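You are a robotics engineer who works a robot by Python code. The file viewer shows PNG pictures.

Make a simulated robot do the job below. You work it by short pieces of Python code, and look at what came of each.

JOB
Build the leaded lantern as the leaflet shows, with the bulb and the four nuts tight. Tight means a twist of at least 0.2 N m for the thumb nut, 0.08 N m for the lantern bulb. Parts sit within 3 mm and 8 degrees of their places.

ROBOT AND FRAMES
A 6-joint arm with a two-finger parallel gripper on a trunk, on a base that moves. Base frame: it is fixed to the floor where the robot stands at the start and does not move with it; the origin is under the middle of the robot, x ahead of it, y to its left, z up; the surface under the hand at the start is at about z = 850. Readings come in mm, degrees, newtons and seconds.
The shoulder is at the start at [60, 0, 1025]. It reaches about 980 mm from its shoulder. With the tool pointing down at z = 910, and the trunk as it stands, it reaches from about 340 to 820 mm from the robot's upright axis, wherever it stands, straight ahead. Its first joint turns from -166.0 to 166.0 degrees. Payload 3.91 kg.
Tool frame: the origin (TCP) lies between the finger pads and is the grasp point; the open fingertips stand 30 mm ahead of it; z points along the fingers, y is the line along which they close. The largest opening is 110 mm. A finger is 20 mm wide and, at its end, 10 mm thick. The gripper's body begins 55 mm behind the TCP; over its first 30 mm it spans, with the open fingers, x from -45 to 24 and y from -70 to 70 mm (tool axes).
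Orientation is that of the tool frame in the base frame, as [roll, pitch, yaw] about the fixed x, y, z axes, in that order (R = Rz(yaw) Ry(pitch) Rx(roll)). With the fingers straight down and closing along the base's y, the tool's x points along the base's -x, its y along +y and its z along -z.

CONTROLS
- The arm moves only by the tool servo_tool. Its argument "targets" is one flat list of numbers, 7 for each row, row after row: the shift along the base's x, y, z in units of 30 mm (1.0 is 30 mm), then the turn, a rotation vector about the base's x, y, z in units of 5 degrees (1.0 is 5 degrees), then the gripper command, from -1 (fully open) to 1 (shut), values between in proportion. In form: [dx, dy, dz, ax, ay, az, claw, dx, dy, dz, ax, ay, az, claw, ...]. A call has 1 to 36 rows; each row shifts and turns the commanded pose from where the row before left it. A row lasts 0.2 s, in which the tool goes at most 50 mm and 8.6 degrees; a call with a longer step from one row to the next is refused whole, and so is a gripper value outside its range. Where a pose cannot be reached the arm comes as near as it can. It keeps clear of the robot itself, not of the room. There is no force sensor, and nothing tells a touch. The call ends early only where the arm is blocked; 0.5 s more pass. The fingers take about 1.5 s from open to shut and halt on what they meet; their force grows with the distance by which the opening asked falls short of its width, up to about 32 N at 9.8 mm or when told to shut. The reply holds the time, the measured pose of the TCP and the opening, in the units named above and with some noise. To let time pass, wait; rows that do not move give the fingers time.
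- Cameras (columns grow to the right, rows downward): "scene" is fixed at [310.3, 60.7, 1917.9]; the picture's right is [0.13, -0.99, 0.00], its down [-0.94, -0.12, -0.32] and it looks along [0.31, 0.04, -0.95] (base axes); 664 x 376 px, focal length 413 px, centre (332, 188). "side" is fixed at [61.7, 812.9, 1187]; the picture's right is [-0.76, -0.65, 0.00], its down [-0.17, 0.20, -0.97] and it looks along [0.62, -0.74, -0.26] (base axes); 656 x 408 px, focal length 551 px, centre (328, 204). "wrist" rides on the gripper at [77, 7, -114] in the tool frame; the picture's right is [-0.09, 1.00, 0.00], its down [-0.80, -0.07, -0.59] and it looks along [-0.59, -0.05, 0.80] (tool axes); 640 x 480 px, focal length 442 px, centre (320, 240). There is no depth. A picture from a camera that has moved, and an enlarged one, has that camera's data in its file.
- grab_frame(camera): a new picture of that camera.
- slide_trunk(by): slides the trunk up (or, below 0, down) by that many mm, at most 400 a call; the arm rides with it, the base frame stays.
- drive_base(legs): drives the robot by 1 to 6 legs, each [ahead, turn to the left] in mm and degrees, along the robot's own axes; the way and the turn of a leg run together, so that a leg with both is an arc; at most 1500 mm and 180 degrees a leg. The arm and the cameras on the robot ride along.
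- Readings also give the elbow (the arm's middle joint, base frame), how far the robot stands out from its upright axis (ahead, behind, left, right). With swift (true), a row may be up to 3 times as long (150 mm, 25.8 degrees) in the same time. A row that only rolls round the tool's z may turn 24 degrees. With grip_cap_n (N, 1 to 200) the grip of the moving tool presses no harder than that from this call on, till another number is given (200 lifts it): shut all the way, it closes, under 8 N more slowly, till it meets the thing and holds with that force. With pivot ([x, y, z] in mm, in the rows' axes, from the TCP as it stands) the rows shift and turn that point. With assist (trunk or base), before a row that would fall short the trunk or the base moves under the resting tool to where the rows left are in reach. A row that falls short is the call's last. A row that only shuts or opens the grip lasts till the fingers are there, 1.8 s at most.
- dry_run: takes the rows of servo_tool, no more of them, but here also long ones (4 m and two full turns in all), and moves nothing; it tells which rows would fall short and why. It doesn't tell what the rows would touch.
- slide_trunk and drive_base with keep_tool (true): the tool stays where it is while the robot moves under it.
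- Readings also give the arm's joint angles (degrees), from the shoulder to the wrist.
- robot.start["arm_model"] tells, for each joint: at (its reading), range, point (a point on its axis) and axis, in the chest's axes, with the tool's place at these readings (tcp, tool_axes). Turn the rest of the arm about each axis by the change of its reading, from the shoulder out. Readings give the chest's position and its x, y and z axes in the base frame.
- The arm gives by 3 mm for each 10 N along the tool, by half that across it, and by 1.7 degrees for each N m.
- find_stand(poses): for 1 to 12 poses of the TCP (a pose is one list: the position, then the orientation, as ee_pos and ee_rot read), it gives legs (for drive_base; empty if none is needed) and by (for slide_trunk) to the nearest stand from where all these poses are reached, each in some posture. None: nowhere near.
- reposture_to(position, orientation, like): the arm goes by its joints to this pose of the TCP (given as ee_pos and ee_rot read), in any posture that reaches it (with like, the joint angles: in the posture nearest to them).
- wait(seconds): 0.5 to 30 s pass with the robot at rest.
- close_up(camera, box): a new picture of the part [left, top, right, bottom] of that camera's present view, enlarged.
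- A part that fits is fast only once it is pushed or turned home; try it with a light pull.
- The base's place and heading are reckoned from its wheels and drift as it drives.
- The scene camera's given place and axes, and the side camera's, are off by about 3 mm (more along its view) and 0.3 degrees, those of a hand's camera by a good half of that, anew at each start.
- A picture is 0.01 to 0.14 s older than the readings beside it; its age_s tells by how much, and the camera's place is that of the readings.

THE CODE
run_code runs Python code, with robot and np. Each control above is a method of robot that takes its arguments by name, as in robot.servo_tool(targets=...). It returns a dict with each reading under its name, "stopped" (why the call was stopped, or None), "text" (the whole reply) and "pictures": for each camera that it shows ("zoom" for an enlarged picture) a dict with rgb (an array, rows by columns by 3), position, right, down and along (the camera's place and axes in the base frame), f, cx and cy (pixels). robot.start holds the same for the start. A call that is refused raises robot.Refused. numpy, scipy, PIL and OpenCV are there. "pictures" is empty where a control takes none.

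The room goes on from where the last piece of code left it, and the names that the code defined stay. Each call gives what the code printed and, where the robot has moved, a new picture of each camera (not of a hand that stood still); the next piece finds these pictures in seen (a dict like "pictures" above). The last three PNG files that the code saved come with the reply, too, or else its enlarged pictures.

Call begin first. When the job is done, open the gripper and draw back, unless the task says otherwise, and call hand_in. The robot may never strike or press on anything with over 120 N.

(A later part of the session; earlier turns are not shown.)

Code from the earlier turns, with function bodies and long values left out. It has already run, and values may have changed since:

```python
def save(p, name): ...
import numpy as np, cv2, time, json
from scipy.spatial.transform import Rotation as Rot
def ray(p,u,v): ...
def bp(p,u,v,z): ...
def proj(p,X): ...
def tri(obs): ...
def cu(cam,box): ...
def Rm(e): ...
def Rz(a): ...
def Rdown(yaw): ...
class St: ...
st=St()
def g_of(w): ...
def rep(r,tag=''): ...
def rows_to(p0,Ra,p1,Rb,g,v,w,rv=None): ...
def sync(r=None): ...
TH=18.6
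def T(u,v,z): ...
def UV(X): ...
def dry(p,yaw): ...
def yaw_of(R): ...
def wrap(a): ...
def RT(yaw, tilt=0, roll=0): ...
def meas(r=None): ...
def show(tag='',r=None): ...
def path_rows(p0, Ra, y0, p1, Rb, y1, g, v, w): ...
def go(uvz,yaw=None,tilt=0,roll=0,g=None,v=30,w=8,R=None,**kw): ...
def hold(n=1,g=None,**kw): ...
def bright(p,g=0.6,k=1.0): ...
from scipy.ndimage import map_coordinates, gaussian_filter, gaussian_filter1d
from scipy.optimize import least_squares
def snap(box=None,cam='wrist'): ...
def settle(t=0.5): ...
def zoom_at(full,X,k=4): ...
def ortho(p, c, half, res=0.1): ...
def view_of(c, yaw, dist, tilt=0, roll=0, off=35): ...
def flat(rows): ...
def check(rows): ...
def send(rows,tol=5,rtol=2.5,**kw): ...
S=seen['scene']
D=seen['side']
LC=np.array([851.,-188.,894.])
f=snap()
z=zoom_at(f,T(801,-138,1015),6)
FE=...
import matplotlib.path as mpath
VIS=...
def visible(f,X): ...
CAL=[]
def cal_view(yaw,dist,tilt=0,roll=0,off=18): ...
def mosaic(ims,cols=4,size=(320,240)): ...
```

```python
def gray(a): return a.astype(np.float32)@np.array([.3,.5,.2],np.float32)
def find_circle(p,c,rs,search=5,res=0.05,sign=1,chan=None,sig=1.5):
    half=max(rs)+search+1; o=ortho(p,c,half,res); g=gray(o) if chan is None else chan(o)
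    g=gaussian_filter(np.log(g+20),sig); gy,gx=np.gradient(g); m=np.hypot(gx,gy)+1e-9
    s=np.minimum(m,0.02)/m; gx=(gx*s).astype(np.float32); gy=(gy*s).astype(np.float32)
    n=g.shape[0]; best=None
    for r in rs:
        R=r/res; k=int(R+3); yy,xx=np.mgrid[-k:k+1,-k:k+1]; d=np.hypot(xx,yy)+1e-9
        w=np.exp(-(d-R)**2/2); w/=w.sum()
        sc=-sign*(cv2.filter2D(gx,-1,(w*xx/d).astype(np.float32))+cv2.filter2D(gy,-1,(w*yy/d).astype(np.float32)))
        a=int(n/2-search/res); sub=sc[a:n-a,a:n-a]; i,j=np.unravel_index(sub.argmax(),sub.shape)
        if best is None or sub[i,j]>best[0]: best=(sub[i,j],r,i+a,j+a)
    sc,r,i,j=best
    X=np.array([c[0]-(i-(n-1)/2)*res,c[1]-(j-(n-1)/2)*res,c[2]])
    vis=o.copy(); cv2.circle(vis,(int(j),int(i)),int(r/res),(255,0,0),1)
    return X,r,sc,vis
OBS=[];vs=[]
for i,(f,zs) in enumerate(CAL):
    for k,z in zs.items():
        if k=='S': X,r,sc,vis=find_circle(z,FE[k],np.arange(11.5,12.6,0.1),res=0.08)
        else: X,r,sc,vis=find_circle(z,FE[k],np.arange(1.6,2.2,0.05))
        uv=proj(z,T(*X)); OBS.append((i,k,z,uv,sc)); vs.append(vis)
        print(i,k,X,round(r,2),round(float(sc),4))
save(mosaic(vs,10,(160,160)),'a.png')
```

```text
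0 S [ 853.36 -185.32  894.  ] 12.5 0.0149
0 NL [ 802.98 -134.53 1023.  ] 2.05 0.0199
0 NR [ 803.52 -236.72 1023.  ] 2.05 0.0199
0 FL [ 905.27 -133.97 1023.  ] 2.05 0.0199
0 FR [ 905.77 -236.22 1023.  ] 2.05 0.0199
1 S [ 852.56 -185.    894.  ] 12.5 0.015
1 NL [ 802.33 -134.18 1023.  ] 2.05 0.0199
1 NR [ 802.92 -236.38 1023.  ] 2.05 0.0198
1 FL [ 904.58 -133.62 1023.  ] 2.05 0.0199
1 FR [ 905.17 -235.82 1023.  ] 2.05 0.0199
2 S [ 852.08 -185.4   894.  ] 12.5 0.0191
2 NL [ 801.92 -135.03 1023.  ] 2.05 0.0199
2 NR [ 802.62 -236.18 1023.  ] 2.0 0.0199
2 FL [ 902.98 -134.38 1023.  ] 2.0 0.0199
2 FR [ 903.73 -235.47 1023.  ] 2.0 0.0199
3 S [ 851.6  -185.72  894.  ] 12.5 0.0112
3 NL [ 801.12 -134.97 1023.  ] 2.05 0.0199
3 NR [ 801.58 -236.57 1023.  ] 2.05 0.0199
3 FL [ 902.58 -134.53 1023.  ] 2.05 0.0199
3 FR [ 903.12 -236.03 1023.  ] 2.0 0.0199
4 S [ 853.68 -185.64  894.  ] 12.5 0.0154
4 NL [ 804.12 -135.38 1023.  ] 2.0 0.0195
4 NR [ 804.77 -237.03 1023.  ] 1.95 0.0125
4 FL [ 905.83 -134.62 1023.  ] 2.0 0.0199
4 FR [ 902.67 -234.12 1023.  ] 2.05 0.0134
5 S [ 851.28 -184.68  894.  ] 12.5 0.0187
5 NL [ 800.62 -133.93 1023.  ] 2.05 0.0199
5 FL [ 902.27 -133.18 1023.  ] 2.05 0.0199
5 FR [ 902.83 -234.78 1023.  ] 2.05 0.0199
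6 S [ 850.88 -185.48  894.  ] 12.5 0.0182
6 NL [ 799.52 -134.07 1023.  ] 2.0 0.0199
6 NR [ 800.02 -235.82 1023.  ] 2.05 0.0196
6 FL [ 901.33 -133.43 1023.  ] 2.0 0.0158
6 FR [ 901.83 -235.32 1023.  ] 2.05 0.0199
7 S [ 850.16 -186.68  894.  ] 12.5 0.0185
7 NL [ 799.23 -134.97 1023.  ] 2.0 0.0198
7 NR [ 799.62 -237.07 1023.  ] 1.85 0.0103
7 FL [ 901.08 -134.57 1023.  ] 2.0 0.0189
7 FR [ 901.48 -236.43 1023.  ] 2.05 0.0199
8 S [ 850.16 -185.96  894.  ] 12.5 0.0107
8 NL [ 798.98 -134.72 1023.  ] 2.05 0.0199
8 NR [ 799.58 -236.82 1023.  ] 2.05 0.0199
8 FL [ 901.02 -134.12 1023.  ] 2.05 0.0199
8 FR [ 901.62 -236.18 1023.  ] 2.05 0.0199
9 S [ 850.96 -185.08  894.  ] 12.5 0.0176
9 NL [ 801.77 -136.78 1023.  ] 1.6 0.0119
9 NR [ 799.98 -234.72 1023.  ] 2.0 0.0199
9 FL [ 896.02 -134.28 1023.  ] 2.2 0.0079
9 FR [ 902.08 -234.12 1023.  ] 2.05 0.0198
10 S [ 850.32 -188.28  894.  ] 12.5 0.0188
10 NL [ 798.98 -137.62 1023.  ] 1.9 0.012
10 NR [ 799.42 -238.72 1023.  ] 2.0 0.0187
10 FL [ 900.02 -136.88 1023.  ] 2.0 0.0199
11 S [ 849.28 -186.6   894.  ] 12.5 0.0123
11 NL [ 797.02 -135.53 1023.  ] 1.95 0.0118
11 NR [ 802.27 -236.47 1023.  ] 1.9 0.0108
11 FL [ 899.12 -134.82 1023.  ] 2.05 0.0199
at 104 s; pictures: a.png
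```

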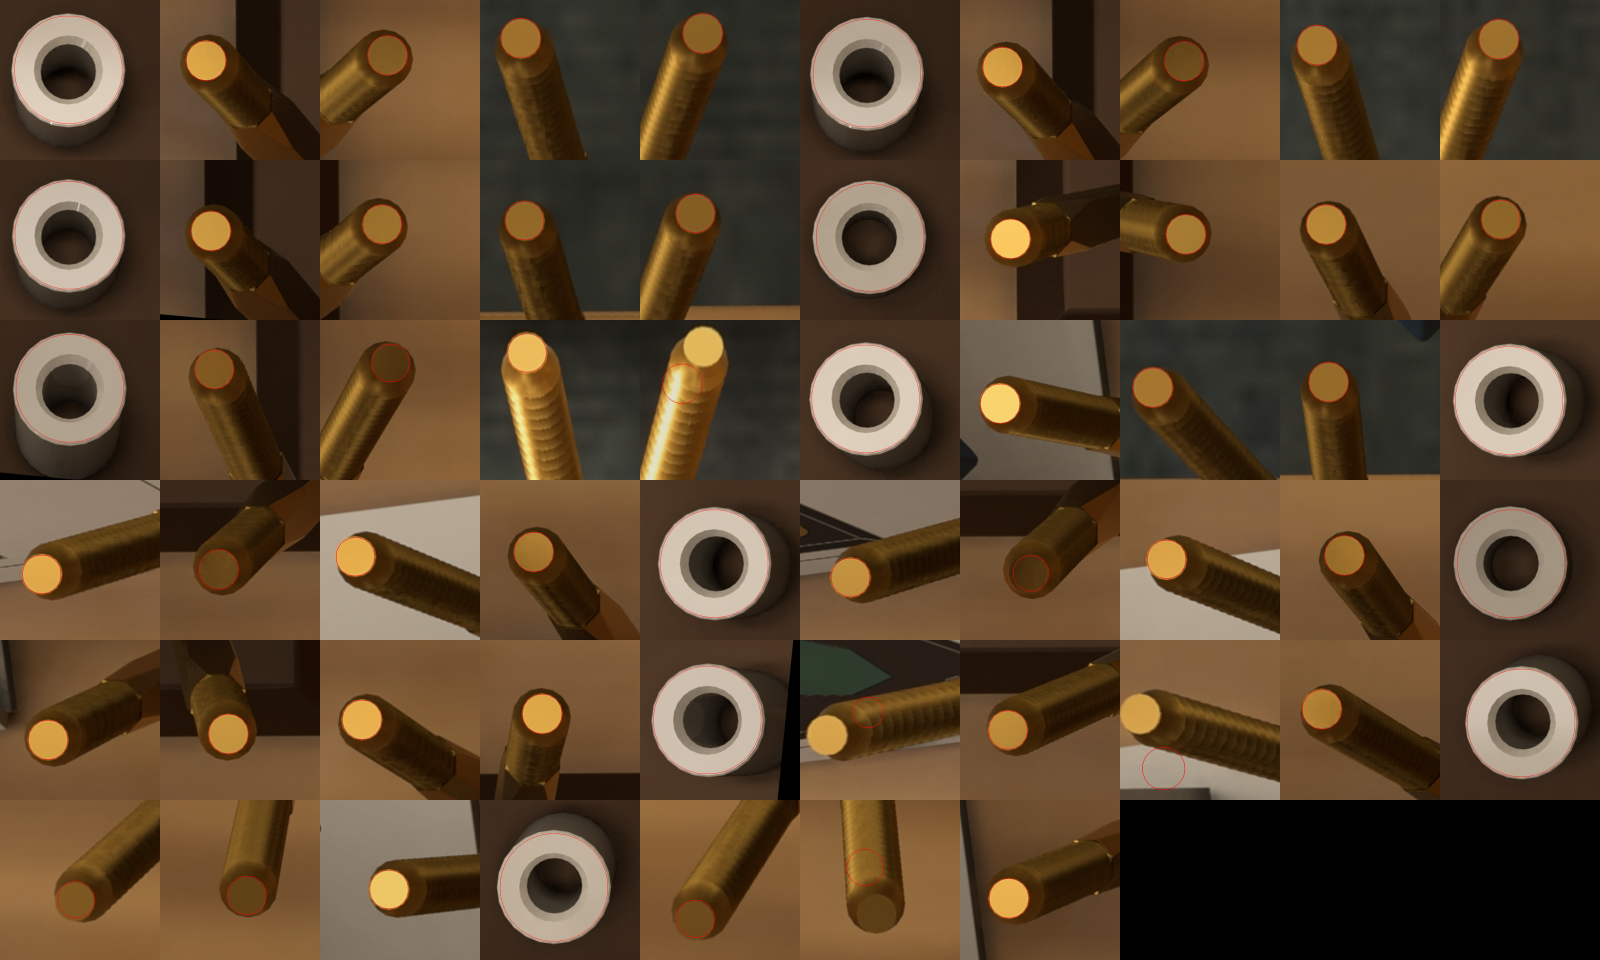

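```python
FE={'S':np.array([851.5,-186,896.]),'NL':np.array([801.,-135.5,1026]),'NR':np.array([801.5,-235.7,1026]),'FL':np.array([901.,-135,1026]),'FR':np.array([901.5,-235,1026])}
def detect(CAL):
    OBS=[]
    for i,(f,zs) in enumerate(CAL):
        for k,z in zs.items():
            if k=='S': X,r,sc,vis=find_circle(z,FE[k],np.arange(12.3,13.2,0.08),res=0.08)
            else: X,r,sc,vis=find_circle(z,FE[k],np.arange(1.9,2.15,0.05),search=4)
            if sc>0.015: OBS.append((i,k,z,proj(z,T(*X)),sc,r))
    return OBS
OBS=detect(CAL); print(len(OBS),[round(o[5],2) for o in OBS if o[1]=='S'])
def camR(p):
    M=np.array([p['right'],p['down'],p['along']]).T; u,s,vt=np.linalg.svd(M); return u@vt
allv=[f for f,zs in CAL]
Rtc=Rot.from_matrix([f['tR'].T@camR(f) for f in allv]).mean().as_matrix()
ptc=np.mean([f['tR'].T@(f['position']-f['tp']) for f in allv],0); print(ptc); 
print('rot diffs',[np.round(Rot.from_matrix(f['tR'].T@camR(f)@Rtc.T).as_rotvec(degrees=True),2).tolist() for f in allv])
def tool_pose(z,src):
    if src=='cam': R=camR(z)@Rtc.T; return z['position']-R@ptc,R
    if src=='tcp': return z['tp'],z['tR']
    if src=='cmd': return z['cp'],z['cR']
    if src=='mix': return (tool_pose(z,'cam')[0]+z['tp']+z['cp'])/3, z['tR']
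keys=list(FE)
def resid(x,src,OBS):
    out=[];Rc=Rtc@Rot.from_rotvec(x[3:6],degrees=True).as_matrix()
    for i,k,z,uv,sc,_ in OBS:
        p,R=tool_pose(z,src); X=T(*x[6+3*keys.index(k):9+3*keys.index(k)])
        q=(R@Rc).T@(X-p-R@(ptc+x[:3]))
        out+=list((q[:2]/q[2]-(uv-[z['cx'],z['cy']])/z['f'])*q[2])
    return np.array(out)
SOL={}
for src in ('cam','tcp','cmd','mix'):
    x0=np.r_[np.zeros(6),np.concatenate([FE[k] for k in keys])]
    s=least_squares(resid,x0,args=(src,OBS),loss='soft_l1',f_scale=0.5); e=resid(s.x,src,OBS).reshape(-1,2); SOL[src]=s.x
    print(src,'rms',np.sqrt((e**2).mean()),'dcam',s.x[:6]); print(s.x[6:].reshape(-1,3))
    print(np.array([e[[j for j,o in enumerate(OBS) if o[0]==i]].mean(0) for i in range(len(CAL))]).T)
```

```text
52 [np.float64(13.02), np.float64(12.94), np.float64(12.94), np.float64(12.94), np.float64(12.94), np.float64(12.86), np.float64(12.94), np.float64(12.86), np.float64(13.02), np.float64(12.94), np.float64(12.86), np.float64(13.02)]
[  77.13    7.09 -114.74]
rot diffs [[-0.14, -0.02, 0.04], [-0.1, 0.0, 0.0], [-0.06, 0.09, -0.05], [0.19, 0.07, -0.02], [-0.22, 0.03, -0.03], [-0.02, -0.14, -0.02], [0.15, -0.15, 0.06], [-0.12, -0.04, 0.03], [0.04, 0.06, -0.06], [0.12, -0.03, 0.02], [0.06, 0.09, 0.03], [0.09, 0.04, -0.01]]
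cam rms 0.5048061918139647 dcam [-0.62 -1.26  0.28  0.07 -0.12  0.31]
[[ 851.58 -186.55  897.41]
 [ 801.98 -136.92 1027.39]
 [ 801.94 -236.38 1027.18]
 [ 901.43 -136.94 1027.24]
 [ 901.55 -236.39 1026.99]]
[[-0.02 -0.33 -0.08  0.24  0.37 -0.34  0.26 -0.   -0.16  0.26 -0.88  0.32]
 [-0.76  0.13  0.39  0.16 -0.3   0.15 -0.13  1.09 -0.59 -0.03  1.29 -1.36]]
tcp rms 0.4990459198294431 dcam [-0.46 -2.47  1.09  0.24  0.41 -0.59]
[[ 851.17 -186.91  893.49]
 [ 800.41 -137.47 1024.73]
 [ 802.22 -237.76 1025.15]
 [ 900.12 -135.94 1025.06]
 [ 902.25 -235.79 1024.98]]
[[ 0.25 -0.62 -0.61  0.72  0.31 -0.06 -0.23  0.89  0.55 -0.47 -0.2  -0.03]
 [ 0.01  0.45  0.05 -0.67  0.24 -0.03 -0.73 -0.07  0.52 -0.11  0.58 -0.68]]
cmd rms 0.6322370831269061 dcam [ 1.12 -0.19 -1.48  0.   -0.53  0.67]
[[ 853.27 -187.5   895.77]
 [ 802.91 -137.16 1026.25]
 [ 802.32 -237.57 1025.35]
 [ 903.37 -137.66 1026.5 ]
 [ 902.85 -238.16 1026.52]]
[[-0.76  0.17  0.25 -0.02  0.83 -0.67  0.2   0.83 -0.48 -0.45 -0.01  0.86]
 [-0.63  0.5   0.47 -0.   -1.2  -0.78 -0.37  1.47 -0.11  0.45  0.61 -0.29]]
mix rms 0.38202833323743546 dcam [ 0.63 -1.01 -1.26  0.11 -0.18  0.31]
[[ 851.86 -187.22  894.19]
 [ 801.66 -136.69 1025.83]
 [ 801.5  -237.39 1025.78]
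 [ 902.32 -136.85 1025.82]
 [ 902.29 -237.53 1025.95]]
[[-0.06 -0.2  -0.03  0.05  0.68 -0.36 -0.05  0.73  0.09 -0.26 -0.25  0.41]
 [-0.41  0.31  0.43 -0.1  -0.34 -0.07 -0.15  0.79 -0.18  0.01  0.67 -0.9 ]]
at 104 s; pictures: none, as the robot has not moved
```

```python
def feat(h,c=(851.8,-187.1,1025.8),a=0.0,s=50.):
    c=np.array(c); F={'S':[0,0,-h],'NL':[-s,s,0],'NR':[-s,-s,0],'FL':[s,s,0],'FR':[s,-s,0]}
    return {k:c+Rz(a)@np.array(v,float) for k,v in F.items()}
def pose_res(x,obs,F,z0):
    R=Rot.from_rotvec(x[3:6],degrees=True).as_matrix()@camR(z0); p=z0['position']+x[:3]; out=[]
    for i,k,z,uv,sc,_ in obs:
        q=R.T@(T(*F[k])-p); out+=list((q[:2]/q[2]-(uv-[z['cx'],z['cy']])/z['f'])*q[2])
    return np.array(out)
good=[i for i in range(len(CAL)) if sum(o[0]==i for o in OBS)>=4]
def allres(x):
    F=feat(x[0]); return np.concatenate([pose_res(x[1+6*j:7+6*j],[o for o in OBS if o[0]==i],F,CAL[i][0]) for j,i in enumerate(good)])
s=least_squares(allres,np.r_[131,np.zeros(6*len(good))]); print('h',s.x[0],'rms',np.sqrt((s.fun**2).mean()))
HS=s.x[0]
for j,i in enumerate(good):
    f=CAL[i][0]; x=s.x[1+6*j:7+6*j]; R=Rot.from_rotvec(x[3:6],degrees=True).as_matrix()@camR(f); p=f['position']+x[:3]
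    Rt=R@Rtc.T; pt=p-Rt@ptc
    print(i,'yaw %4.0f'%wrap(yaw_of(Rt)-TH),*['| %s'%src+str(UV(pt-tool_pose(f,src)[0]))+str(UV(Rot.from_matrix(Rt@tool_pose(f,src)[1].T).as_rotvec(degrees=True))) for src in ('cam','tcp','cmd')])
```

```text
h 130.37478775835544 rms 0.011701373939682685
0 yaw   -1 | cam[-0.35 -1.74 -1.71][ 0.    0.04 -0.29] | tcp[ 0.29 -1.49 -0.88][ 0.14  0.02 -0.33] | cmd[-2.26 -1.69  0.22][-0.06  0.22 -0.53]
1 yaw   -1 | cam[ 0.22 -2.14 -1.21][ 0.   -0.01 -0.32] | tcp[ 0.6  -2.27 -0.5 ][ 0.1  -0.01 -0.32] | cmd[-1.29 -0.81  0.7 ][-0.1   0.2  -0.52]
2 yaw   -1 | cam[-0.1  -1.99  0.07][ 0.09 -0.06 -0.37] | tcp[-0.22 -2.46  0.16][ 0.14  0.03 -0.32] | cmd[-0.87 -0.77  0.06][-0.05  0.23 -0.52]
3 yaw   -1 | cam[ 0.2  -1.7  -0.71][ 0.   -0.05 -0.26] | tcp[-0.8  -0.32 -1.01][-0.17  0.02 -0.2 ] | cmd[-1.45 -1.12 -0.56][-0.17  0.12 -0.5 ]
4 yaw   -0 | cam[-0.97 -0.88 -0.34][-0.07 -0.02 -0.44] | tcp[ 0.79 -1.41 -0.61][ 0.14  0.   -0.35] | cmd[-1.91  0.29 -1.14][-0.05  0.3  -0.51]
5 yaw   44 | cam[ 1.22 -1.5  -0.22][-0.12  0.09 -0.38] | tcp[ 1.29 -1.24 -1.28][-0.01  0.01 -0.36] | cmd[-0.31 -1.58 -0.28][-0.22  0.22 -0.66]
6 yaw   89 | cam[ 1.44 -0.66 -0.82][-0.03  0.16 -0.27] | tcp[ 1.87 -1.55 -1.11][ 0.12  0.   -0.33] | cmd[ 0.5  -0.13  0.29][-0.28  0.2  -0.73]
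7 yaw   89 | cam[ 1.53  0.31 -0.42][-0.01 -0.02 -0.23] | tcp[ 1.16 -0.31 -1.43][ 0.03  0.1  -0.26] | cmd[-0.12  1.39  1.27][-0.27  0.21 -0.76]
8 yaw   89 | cam[ 1.74 -0.8  -2.  ][-0.03  0.02 -0.35] | tcp[ 1.26 -0.31 -1.02][-0.09  0.   -0.28] | cmd[ 1.   -0.13  0.33][-0.09 -0.1  -0.55]
9 yaw   89 | cam[ 1.17 -0.56 -1.07][-0.02  0.11 -0.28] | tcp[ 2.13 -0.28 -0.96][ 0.   -0.   -0.33] | cmd[ 0.52 -0.31  0.71][-0.1   0.   -0.53]
at 104 s; pictures: none, as the robot has not moved
```

```python
FE=feat(HS)
def observe(ks=None):
    f=snap(); zs={k:zoom_at(f,T(*X),6) for k,X in FE.items() if (ks is None or k in ks) and visible(f,T(*X))}
    return f,zs
def pnp(f,zs):
    obs=detect([(f,zs)])
    s=least_squares(pose_res,np.zeros(6),args=(obs,FE,f),loss='soft_l1',f_scale=0.05)
    R=Rot.from_rotvec(s.x[3:6],degrees=True).as_matrix()@camR(f); p=f['position']+s.x[:3]
    return p,R,len(obs),np.sqrt((s.fun**2).mean())
go([851,-187,1165],160); J7=[]
for yaw in (160,135,110,90,70,45,20,0,-20,-45,-70,-90):
    go([851,-187,1165],yaw); settle(); f,zs=observe(); p,R,n,e=pnp(f,zs); J7.append((yaw,p,R,n,e,f,zs))
    print(yaw,UV(p),n,round(e,3),st.last['joint angles'])
go([851,-187,1165],0)
```

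```text
160 [ 921.09 -220.71 1281.3 ] 4 0.011 [2.2, 37.8, 0.0, 70.9, -0.1, 71.3, -161.1]
135 [ 899.32 -246.28 1280.77] 4 0.013 [2.1, 37.5, 0.0, 71.5, -0.1, 70.9, -136.2]
110 [ 870.03 -261.77 1280.12] 4 0.012 [2.1, 37.6, 0.0, 71.5, -0.1, 70.9, -111.4]
90 [ 843.69 -264.24 1280.33] 3 0.0 [2.1, 37.8, 0.0, 71.2, -0.1, 71.1, -91.3]
70 [ 817.9  -257.29 1280.15] 4 0.01 [2.1, 37.8, 0.0, 71.2, -0.1, 71.2, -71.3]
45 [ 791.33 -237.08 1280.61] 4 0.008 [2.1, 37.9, 0.0, 71.0, 0.0, 71.3, -46.2]
20 [ 775.48 -208.34 1280.59] 4 0.016 [2.2, 37.8, 0.0, 71.1, 0.0, 71.3, -21.5]
0 [ 772.99 -181.17 1280.67] 3 0.0 [2.2, 37.8, 0.0, 71.1, 0.1, 71.4, -1.4]
-20 [ 780.08 -155.12 1281.1 ] 4 0.013 [2.2, 37.8, 0.0, 71.1, 0.1, 71.4, 18.6]
-45 [ 800.06 -128.54 1280.3 ] 4 0.011 [2.2, 37.8, 0.0, 71.1, 0.2, 71.3, 43.4]
-70 [ 830.01 -112.85 1281.37] 4 0.015 [2.2, 37.8, 0.0, 71.0, 0.3, 71.4, 68.5]
-90 [ 856.44 -110.14 1280.51] 3 0.0 [2.2, 37.8, 0.0, 71.2, 0.4, 71.2, 88.5]
at 126 s; pictures: scene, wrist, side, 366_zoom.png, 367_zoom.png, 368_zoom.png
```

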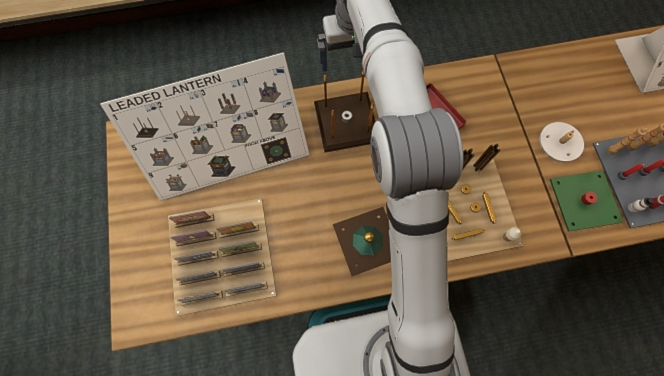

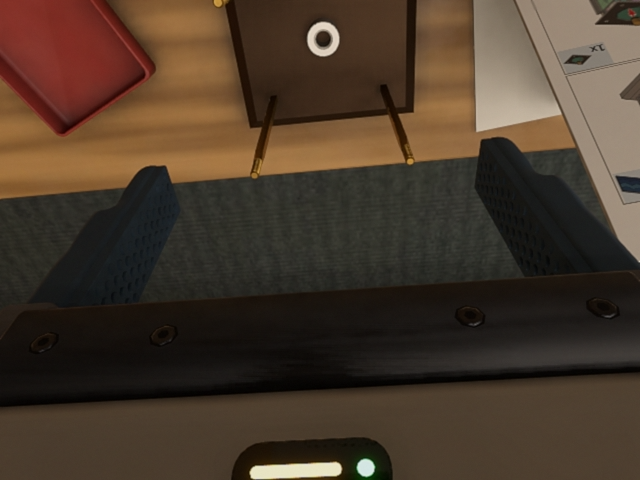

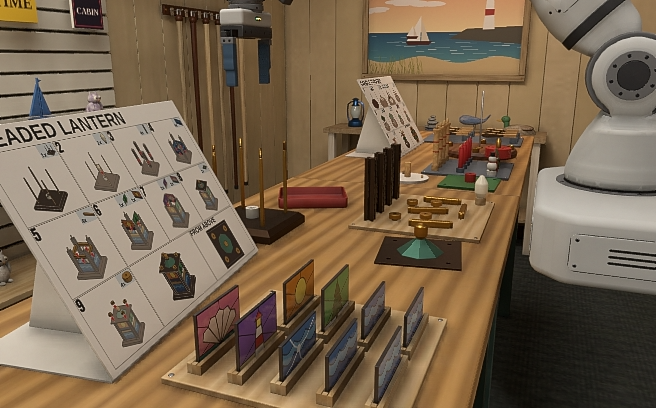

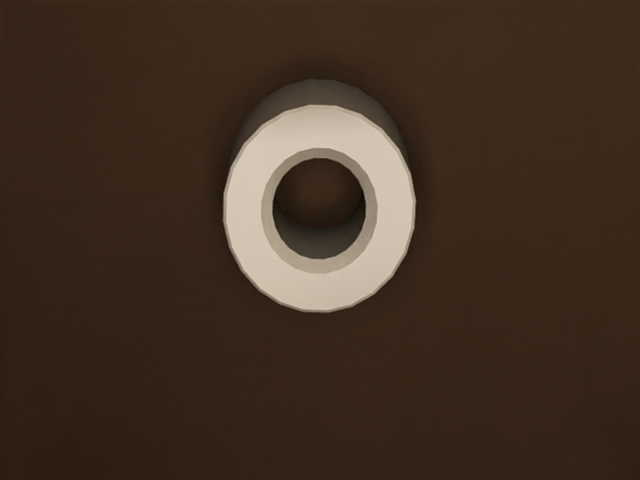

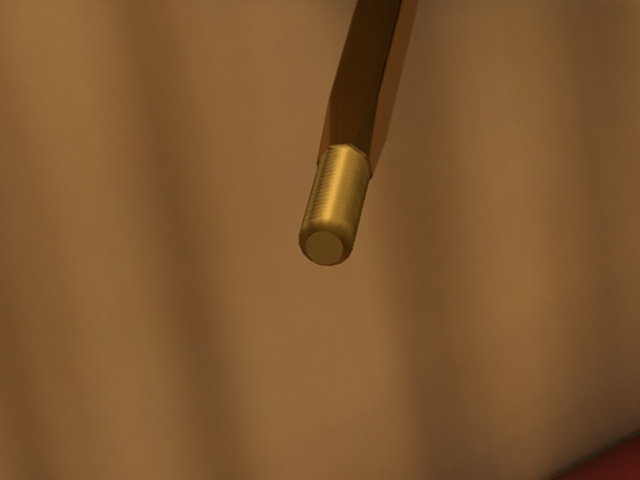

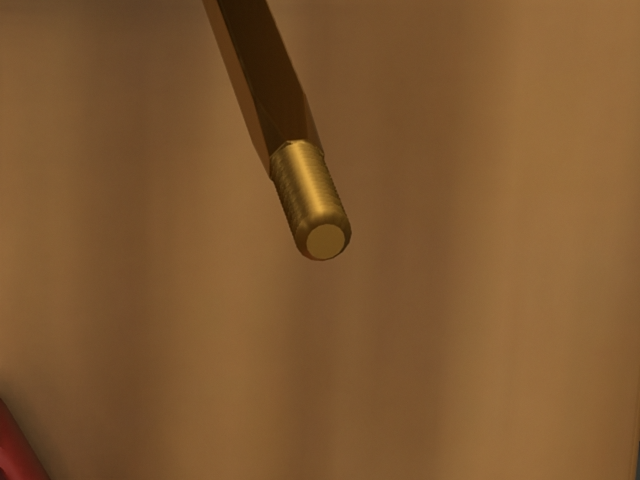

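```python
ALL=[(p,R,f) for yaw,p,R,n,e,f,zs in J7]
for f,zs in CAL:
    p,R,n,e=pnp(f,zs)
    if n>=3: ALL.append((p,R,f))
def he(x,srcs):
    # x: mount dp(3), mount rot(3), lantern shift(3), lantern yaw
    out=[];Rc=Rtc@Rot.from_rotvec(x[3:6],degrees=True).as_matrix(); c=T(851.8,-187.1,1025.8)
    for p,R,f in ALL:
        Rw=Rz(x[9])@R; pw=c+Rz(x[9])@(p-c)+T(*x[6:9])
        Rt=Rw@Rc.T; pt=pw-Rt@(ptc+x[:3])
        for src in srcs:
            a,B=tool_pose(f,src); out+=list(UV(pt-a)/0.55)+list(Rot.from_matrix(Rt@B.T).as_rotvec(degrees=True)/0.1)
    return np.r_[out,x[3:6]/0.2,x[:3]/2]
for srcs in (['cam'],['tcp'],['cmd'],['cam','tcp']):
    s=least_squares(he,np.zeros(10),args=(srcs,)); e=s.fun[:-6].reshape(-1,6)
    print(srcs,s.x,'sd',np.sqrt(np.diag(np.linalg.inv(s.jac.T@s.jac))),'rms',e.std(0)*[.55,.55,.55,.1,.1,.1])
HE=s.x
Rc=Rtc@Rot.from_rotvec(HE[3:6],degrees=True).as_matrix(); pc=ptc+HE[:3]; print(pc)
for p,R,f in ALL[:12]:
    Rt=R@Rc.T; pt=p-Rt@pc; print(UV(pt),UV(f['tp']),UV(tool_pose(f,'cam')[0]),UV(Rot.from_matrix(Rt@f['cR'].T).as_rotvec(degrees=True)))
```

```text
['cam'] [ 0.27 -1.26 -0.93  0.01  0.    0.04 -0.26  0.13  1.56  0.27] sd [0.14 0.24 0.93 0.02 0.08 0.11 0.13 0.13 0.94 0.13] rms [0.53 0.52 0.6  0.06 0.05 0.05]
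['tcp'] [ 0.07 -1.1   0.97  0.02 -0.11  0.15 -0.3   0.65 -0.45  0.14] sd [0.14 0.24 0.93 0.02 0.08 0.11 0.13 0.13 0.94 0.13] rms [0.44 0.6  0.46 0.08 0.05 0.05]
['cmd'] [-0.12 -1.43 -1.04  0.19 -0.07  0.05  1.12 -0.02  0.29  0.56] sd [0.14 0.24 0.93 0.02 0.08 0.11 0.13 0.13 0.94 0.13] rms [0.41 0.62 0.61 0.08 0.09 0.12]
['cam', 'tcp'] [ 0.17 -1.14  0.02  0.02 -0.07  0.12 -0.28  0.39  0.55  0.18] sd [0.1  0.18 0.7  0.01 0.06 0.09 0.09 0.09 0.7  0.11] rms [0.53 0.61 0.54 0.08 0.06 0.05]
[  77.29    5.94 -114.72]
[ 850.87 -187.76 1166.62] [ 850.47 -186.4  1167.3 ] [ 850.32 -187.4  1167.5 ] [-0.04  0.05 -0.82]
[ 849.49 -187.14 1165.93] [ 849.3  -186.43 1166.4 ] [ 849.81 -187.01 1165.82] [-0.12 -0.   -0.61]
[ 849.58 -187.15 1165.3 ] [ 849.87 -185.99 1165.7 ] [ 849.   -186.99 1165.06] [-0.09  0.04 -0.38]
[ 850.22 -187.18 1165.49] [ 849.33 -186.33 1166.  ] [ 850.72 -187.26 1166.19] [-0.09  0.04 -0.5 ]
[ 850.33 -187.13 1165.28] [ 849.36 -186.24 1165.8 ] [ 849.47 -187.98 1166.06] [-0.07  0.13 -0.54]
[ 850.45 -187.34 1165.72] [ 849.55 -186.3  1166.2 ] [ 851.29 -186.82 1166.5 ] [-0.03  0.14 -0.64]
[ 849.9  -188.12 1165.6 ] [ 849.71 -187.09 1165.6 ] [ 850.12 -187.18 1166.27] [-0.04  0.2  -0.42]
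[ 849.76 -187.86 1165.64] [ 849.68 -186.87 1165.7 ] [ 849.05 -188.1  1166.75] [-0.02  0.23 -0.53]
[ 849.73 -187.76 1165.97] [ 849.52 -186.71 1166.  ] [ 850.22 -188.09 1165.4 ] [ 0.08  0.3  -0.63]
[ 849.55 -187.43 1165.18] [ 849.49 -186.49 1165.2 ] [ 849.   -187.89 1166.2 ] [ 0.14  0.29 -0.37]
[ 849.67 -187.16 1166.22] [ 848.85 -187.12 1166.9 ] [ 848.1  -187.09 1167.06] [ 0.26  0.27 -0.49]
[ 849.3  -186.78 1165.42] [ 849.96 -185.39 1165.  ] [ 848.35 -186.89 1165.92] [ 0.3   0.23 -0.55]
at 126 s; pictures: none, as the robot has not moved
```

```python
cw=T(851.8-0.28,-187.1+0.39,1025.8+0.55)
# bias of my tracked command against truth
db=np.mean([ (p-(R@Rc.T)@pc)+T(-0.28,0.39,0.55)-f['cp'] for p,R,f in ALL],0)
dr=Rot.from_matrix([Rz(0.18)@R@Rc.T@f['cR'].T for p,R,f in ALL]).mean()
print(db,dr.as_rotvec(degrees=True))
st.pos=st.pos+db; st.R=dr.as_matrix()@st.R
TH=18.78; C0=UV(cw); print(C0); FE=feat(HS,C0); st.yaw=wrap(yaw_of(st.R)-TH)
def with_pose(p,pt,Rt):
    q=dict(p); R=Rt@Rc; q['position']=pt+Rt@pc; q['right'],q['down'],q['along']=R[:,0],R[:,1],R[:,2]; q['pt']=pt; q['Rt']=Rt; return q
def est_tool(p):
    a,A=tool_pose(p,'cam'); b,B=tool_pose(p,'tcp')
    return (a+b)/2, Rot.from_matrix([A,B]).mean().as_matrix()
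def fix(p): return with_pose(p,*est_tool(p))
def intool(p): return with_pose(p,np.zeros(3),np.eye(3))
def draw(p,pts,col=(255,0,0),img=None,line=False,closed=False):
    img=(p['rgb'] if img is None else img).copy(); uv=proj(p,np.array(pts,float))-0.5
    if line: cv2.polylines(img,[np.round(uv*16).astype(np.int32)],closed,col,1,cv2.LINE_AA,4)
    else:
        for u,v in uv: cv2.circle(img,(int(round(u*16)),int(round(v*16))),32,col,1,cv2.LINE_AA,4)
    return img
go([700,-150,1200],0); go([560,200,1200],0); go([520,250,1060],0,g=g_of(30)); hold(3); settle(); show()
f=snap(); b=snap(cam='side'); print(proj(b,meas()[0]))
z=zoom_at(b,meas()[0]+[0,0,60],3); save(bright(z),'a.png'); Z0=z
z=snap([240,120,400,240]); q=intool(z); w=st.last['gripper_width']/2
img=bright(z)
for sg in (1,-1): img=draw(q,[[10,sg*w,0],[10,sg*w,30],[-10,sg*w,30],[-10,sg*w,0]],img=img,line=True)
save(img,'b.png')
```

```text
[-1.42 -0.1   1.07] [-0.09  0.11 -0.32]
[ 850.93 -189.38 1026.35]
 t=133 uvz [ 519.46  249.76 1062.2 ] yaw -0.18 | m-c [-0.54 -0.24  2.2 ] [-0.   -0.1  -0.18] | w 29.7 J7 54.1 
[325.42 186.07]
at 133 s; pictures: scene, wrist, side, a.png, b.png
```

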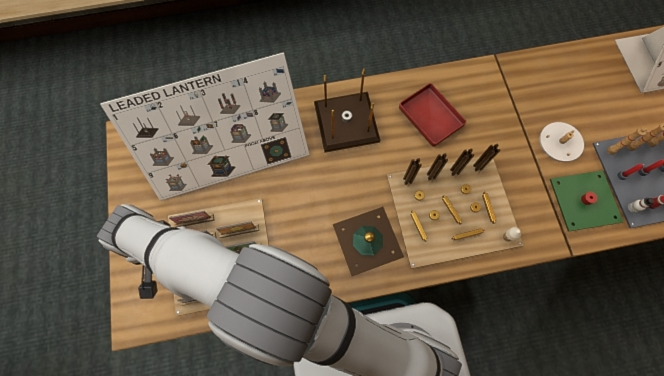

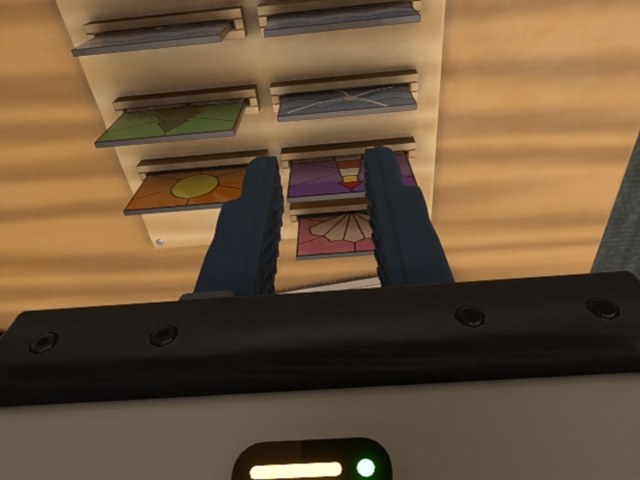

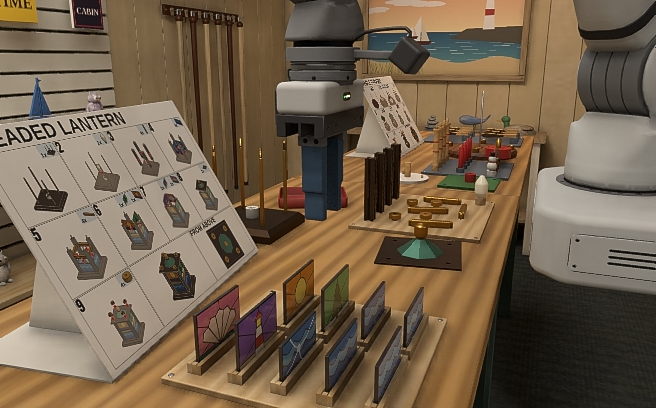

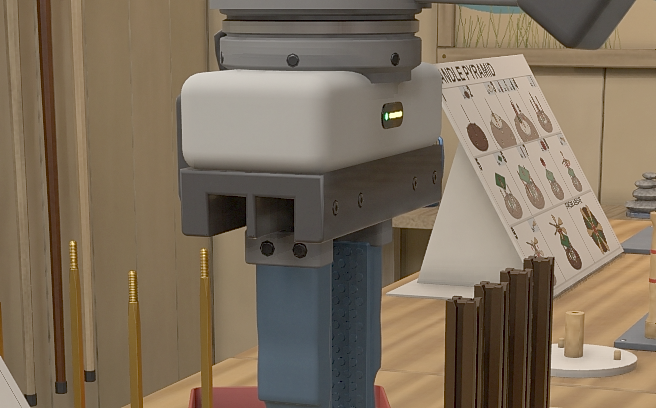

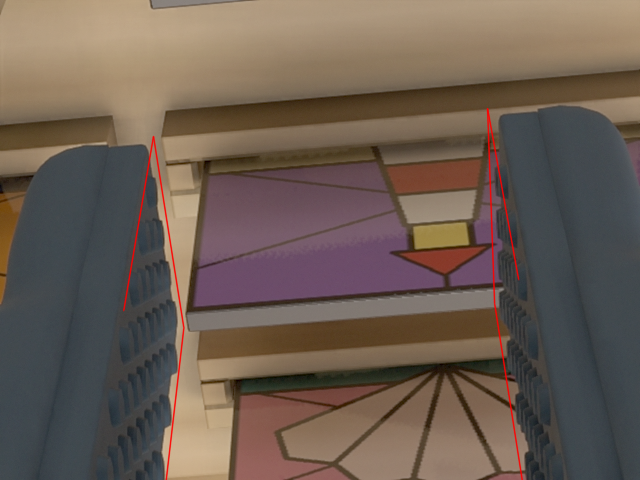

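```python
def grid_tool(z,plane,rng1,rng2):
    p,R=meas(); img=bright(z)
    for a in rng1:
        pts=[[a,0,rng2[0]],[a,0,rng2[-1]]] if plane=='x' else [[0,a,rng2[0]],[0,a,rng2[-1]]]
        img=draw(z,[p+R@np.array(q) for q in pts],(255,255,0) if a==0 else (255,0,0),img,True)
    for b in rng2:
        pts=[[rng1[0],0,b],[rng1[-1],0,b]] if plane=='x' else [[0,rng1[0],b],[0,rng1[-1],b]]
        img=draw(z,[p+R@np.array(q) for q in pts],(0,255,0),img,True)
    return img
go([520,250,1060],22); settle(); b=snap(cam='side'); z=zoom_at(b,meas()[0]+[0,0,55],2.2); save(cv2.resize(grid_tool(z,'x',[-60,-40,-20,0,20,40,60,80,100],[-145,-115,-85,-55,0,30]),None,fx=1.6,fy=1.6),'a.png')
go([520,250,1060],112); settle(); b=snap(cam='side'); z=zoom_at(b,meas()[0]+[0,0,55],2.2); save(cv2.resize(grid_tool(z,'y',[-80,-60,-40,-20,0,20,40,60,80],[-145,-115,-85,-55,0,30]),None,fx=1.6,fy=1.6),'b.png')
show()
```

```text
t=138 uvz [ 518.32  249.83 1061.2 ] yaw 111.82 | m-c [-1.68 -0.17  1.2 ] [-0.04  0.09 -0.18] | w 29.7 J7 -58.0
at 138 s; pictures: scene, wrist, side, a.png, b.png
```

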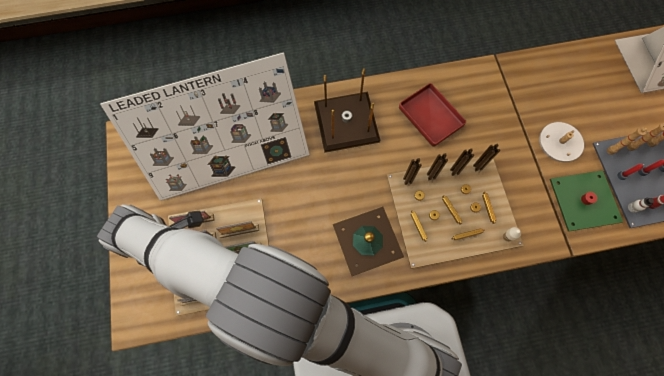

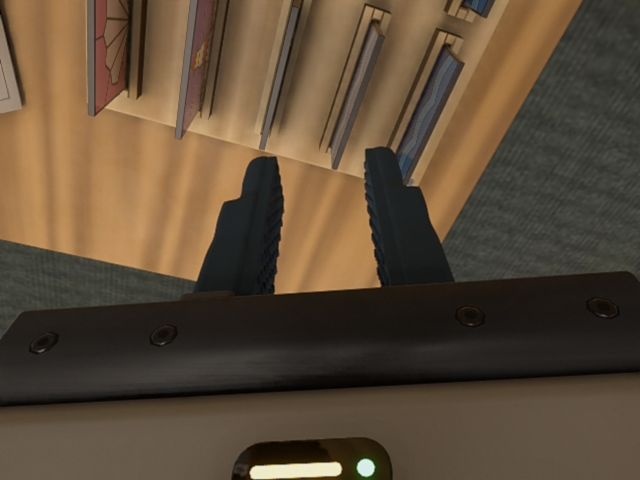

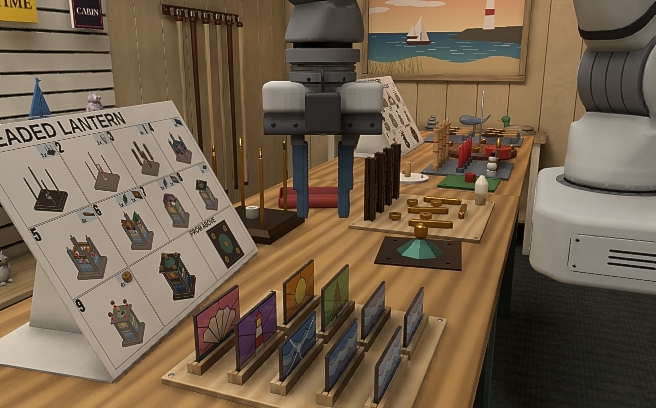

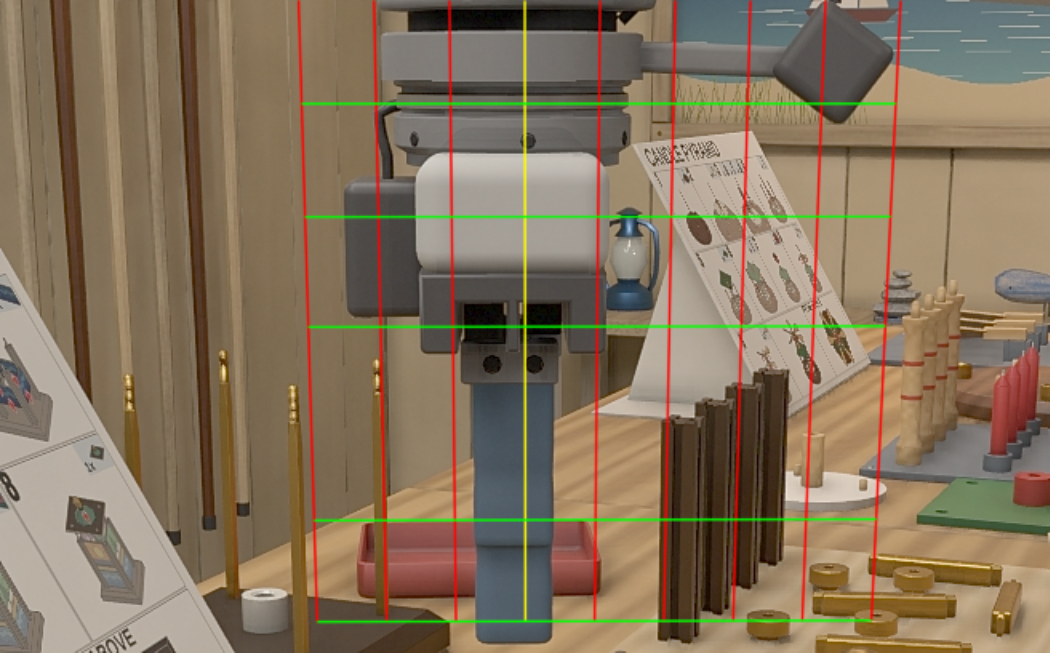

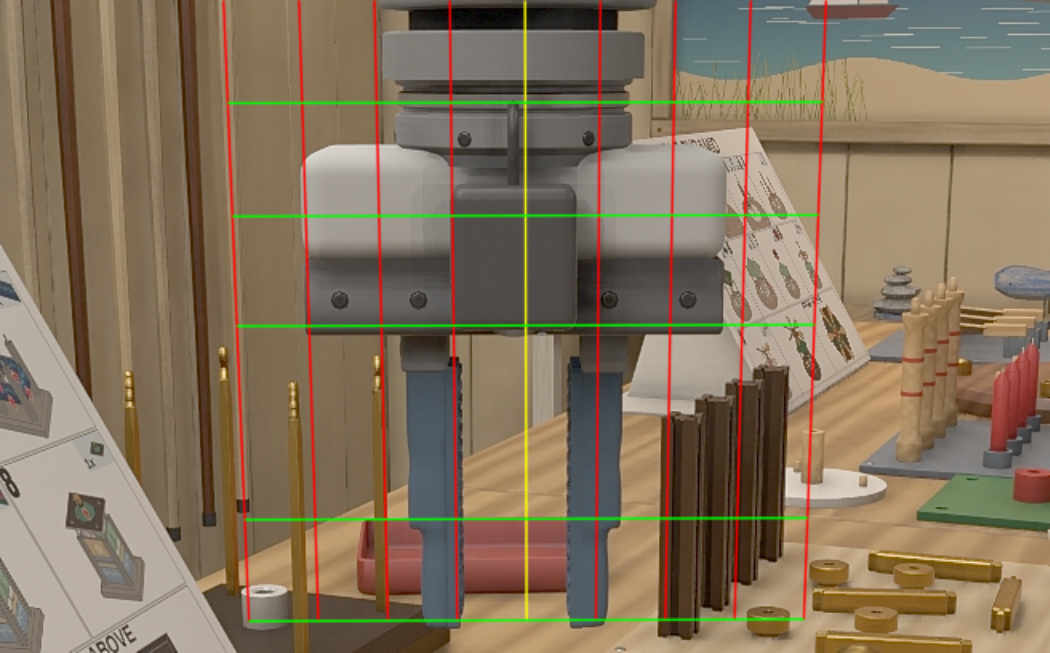

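```python
go([560,200,1150],5,g=-1); go([620,140,1130],5,tilt=-15); settle(); show(); f=snap()
S=seen['scene'];D=seen['side']
BR=np.array([771.5,-70.4,850.4]);TR=np.array([923.2,-48,1113.9]);BL=UV(bp(S,160,198,850)); print(BL)
print(proj(f,np.array([T(*BR),T(*TR),T(*BL)])))
```

```text
t=143 uvz [ 620.27  138.06 1130.4 ] yaw 5.02 | m-c [ 0.27 -1.94  0.4 ] [0.25 0.42 0.1 ] | w 110.0 J7 44.6 
[726.97 348.38 850.  ]
[[ 97.21 111.52]
 [103.22 442.16]
 [541.75  63.96]]
at 143 s; pictures: scene, wrist, side
```

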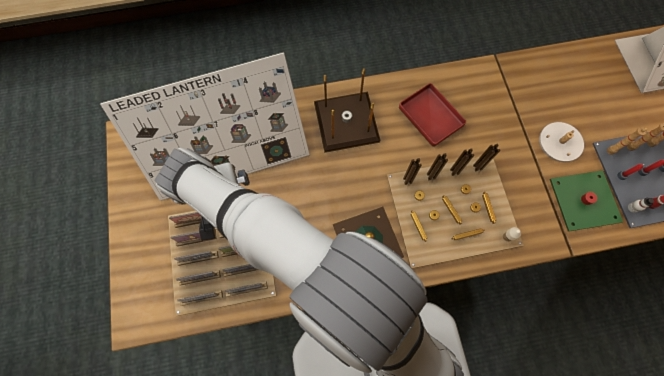

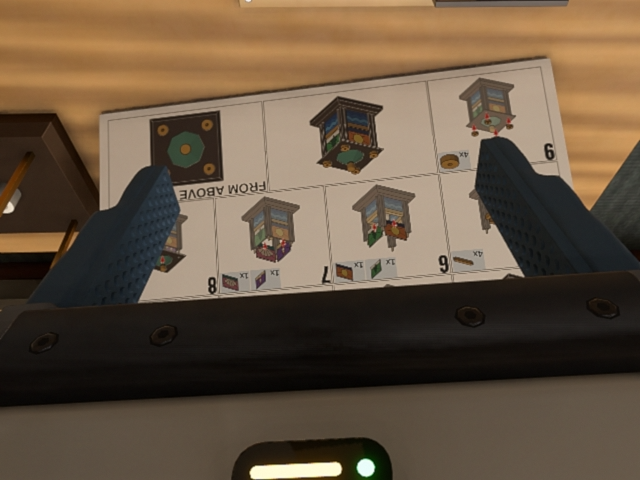

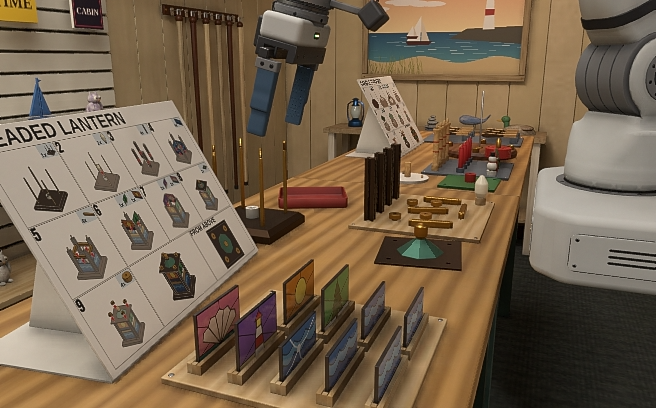

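```python
def up(p): return bright(p,0.75)[::-1,::-1]
ims=[up(snap(b)) for b in ([290,88,410,178],[325,180,465,285],[205,190,345,295],[425,70,565,175])]
save(mosaic(ims,2,(640,480)),'a.png')
go([640,140,1150],5,tilt=-40); settle(); show(); f=snap()
save(up(snap([130,40,510,325])),'b.png')
```

```text
t=145 uvz [ 640.01  138.96 1149.8 ] yaw 5.02 | m-c [ 0.01 -1.04 -0.2 ] [-0.08 -0.01 -0.04] | w 110.0 J7 95.4
at 145 s; pictures: scene, wrist, side, a.png, b.png
```

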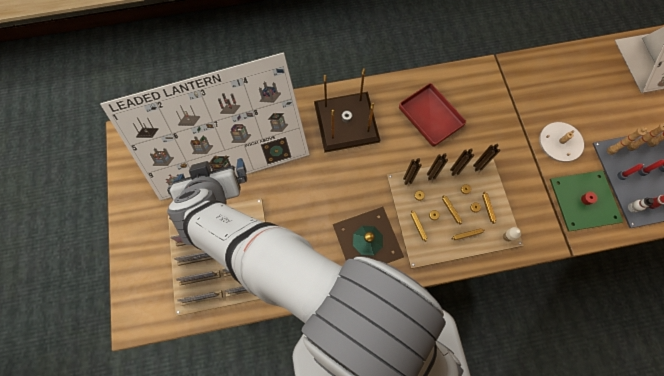

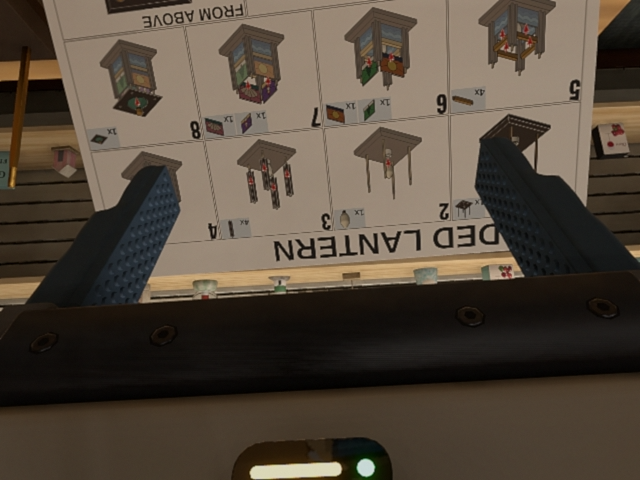

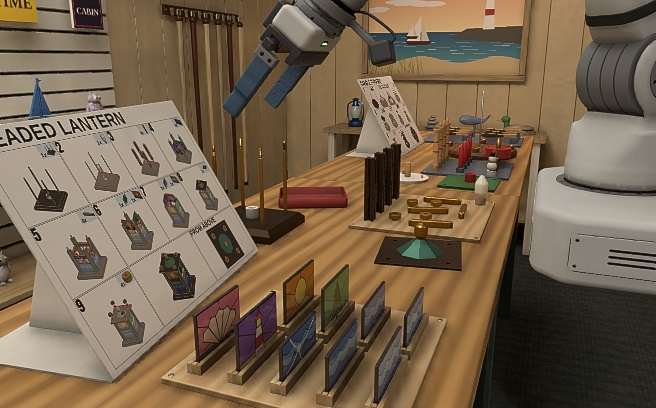

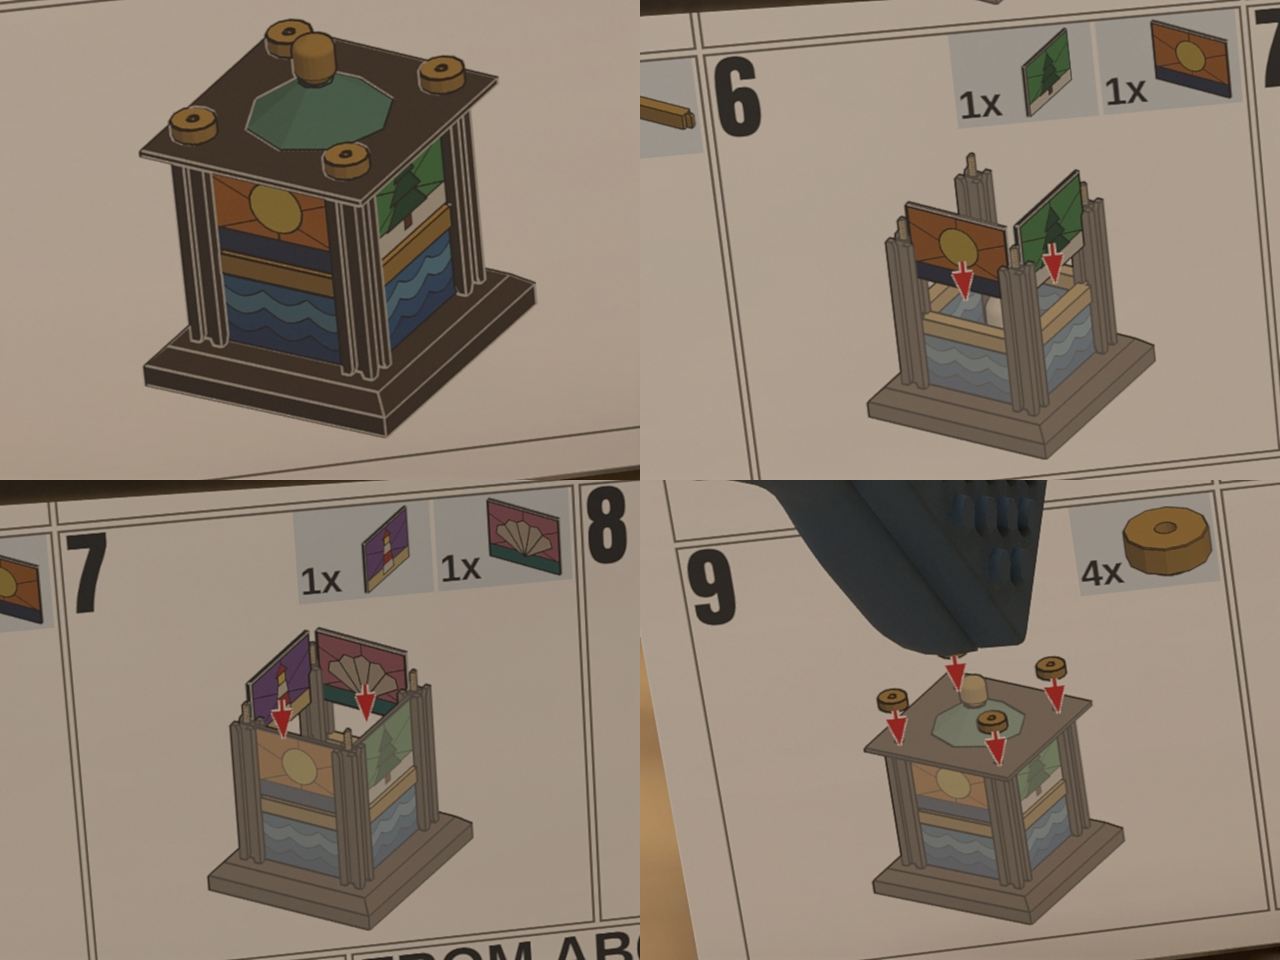

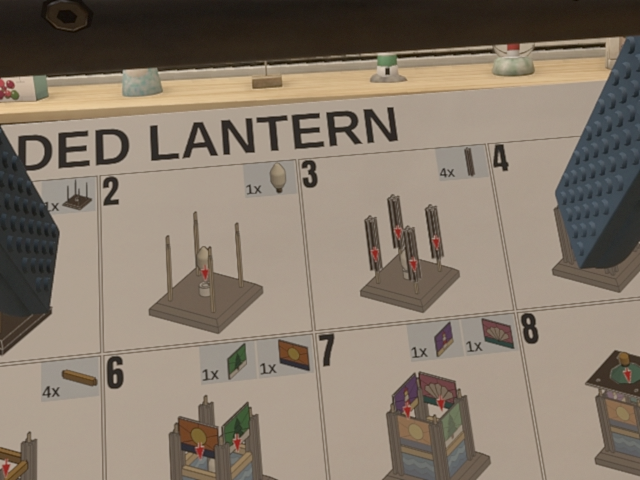

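```python
go([600,100,1180],0); go([600,-300,1150],0); go([450,-520,1080],0)
go([420,-535,1000],0); settle(); show(); fa=fix(snap()); za=fix(zoom_at(fa,T(441,-535,895),2.5)); save(za,'a.png')
go([441,-515,1000],-90); settle(); show(); fb=fix(snap()); zb=fix(zoom_at(fb,T(441,-535,895),2.5)); save(zb,'b.png')
sb=snap([450,165,515,215],'side'); save(bright(sb,.8),'c.png')
```

```text
t=153 uvz [ 417.96 -536.1  1000.8 ] yaw 0.02 | m-c [-2.04 -1.1   0.8 ] [0.2  0.1  0.02] | w 110.0 J7 -60.8 
 t=156 uvz [ 440.21 -518.21 1000.8 ] yaw -90.18 | m-c [-0.79 -3.21  0.8 ] [ 0.2   0.2  -0.18] | w 110.0 J7 33.3
at 157 s; pictures: scene, wrist, side, a.png, b.png, c.png
```

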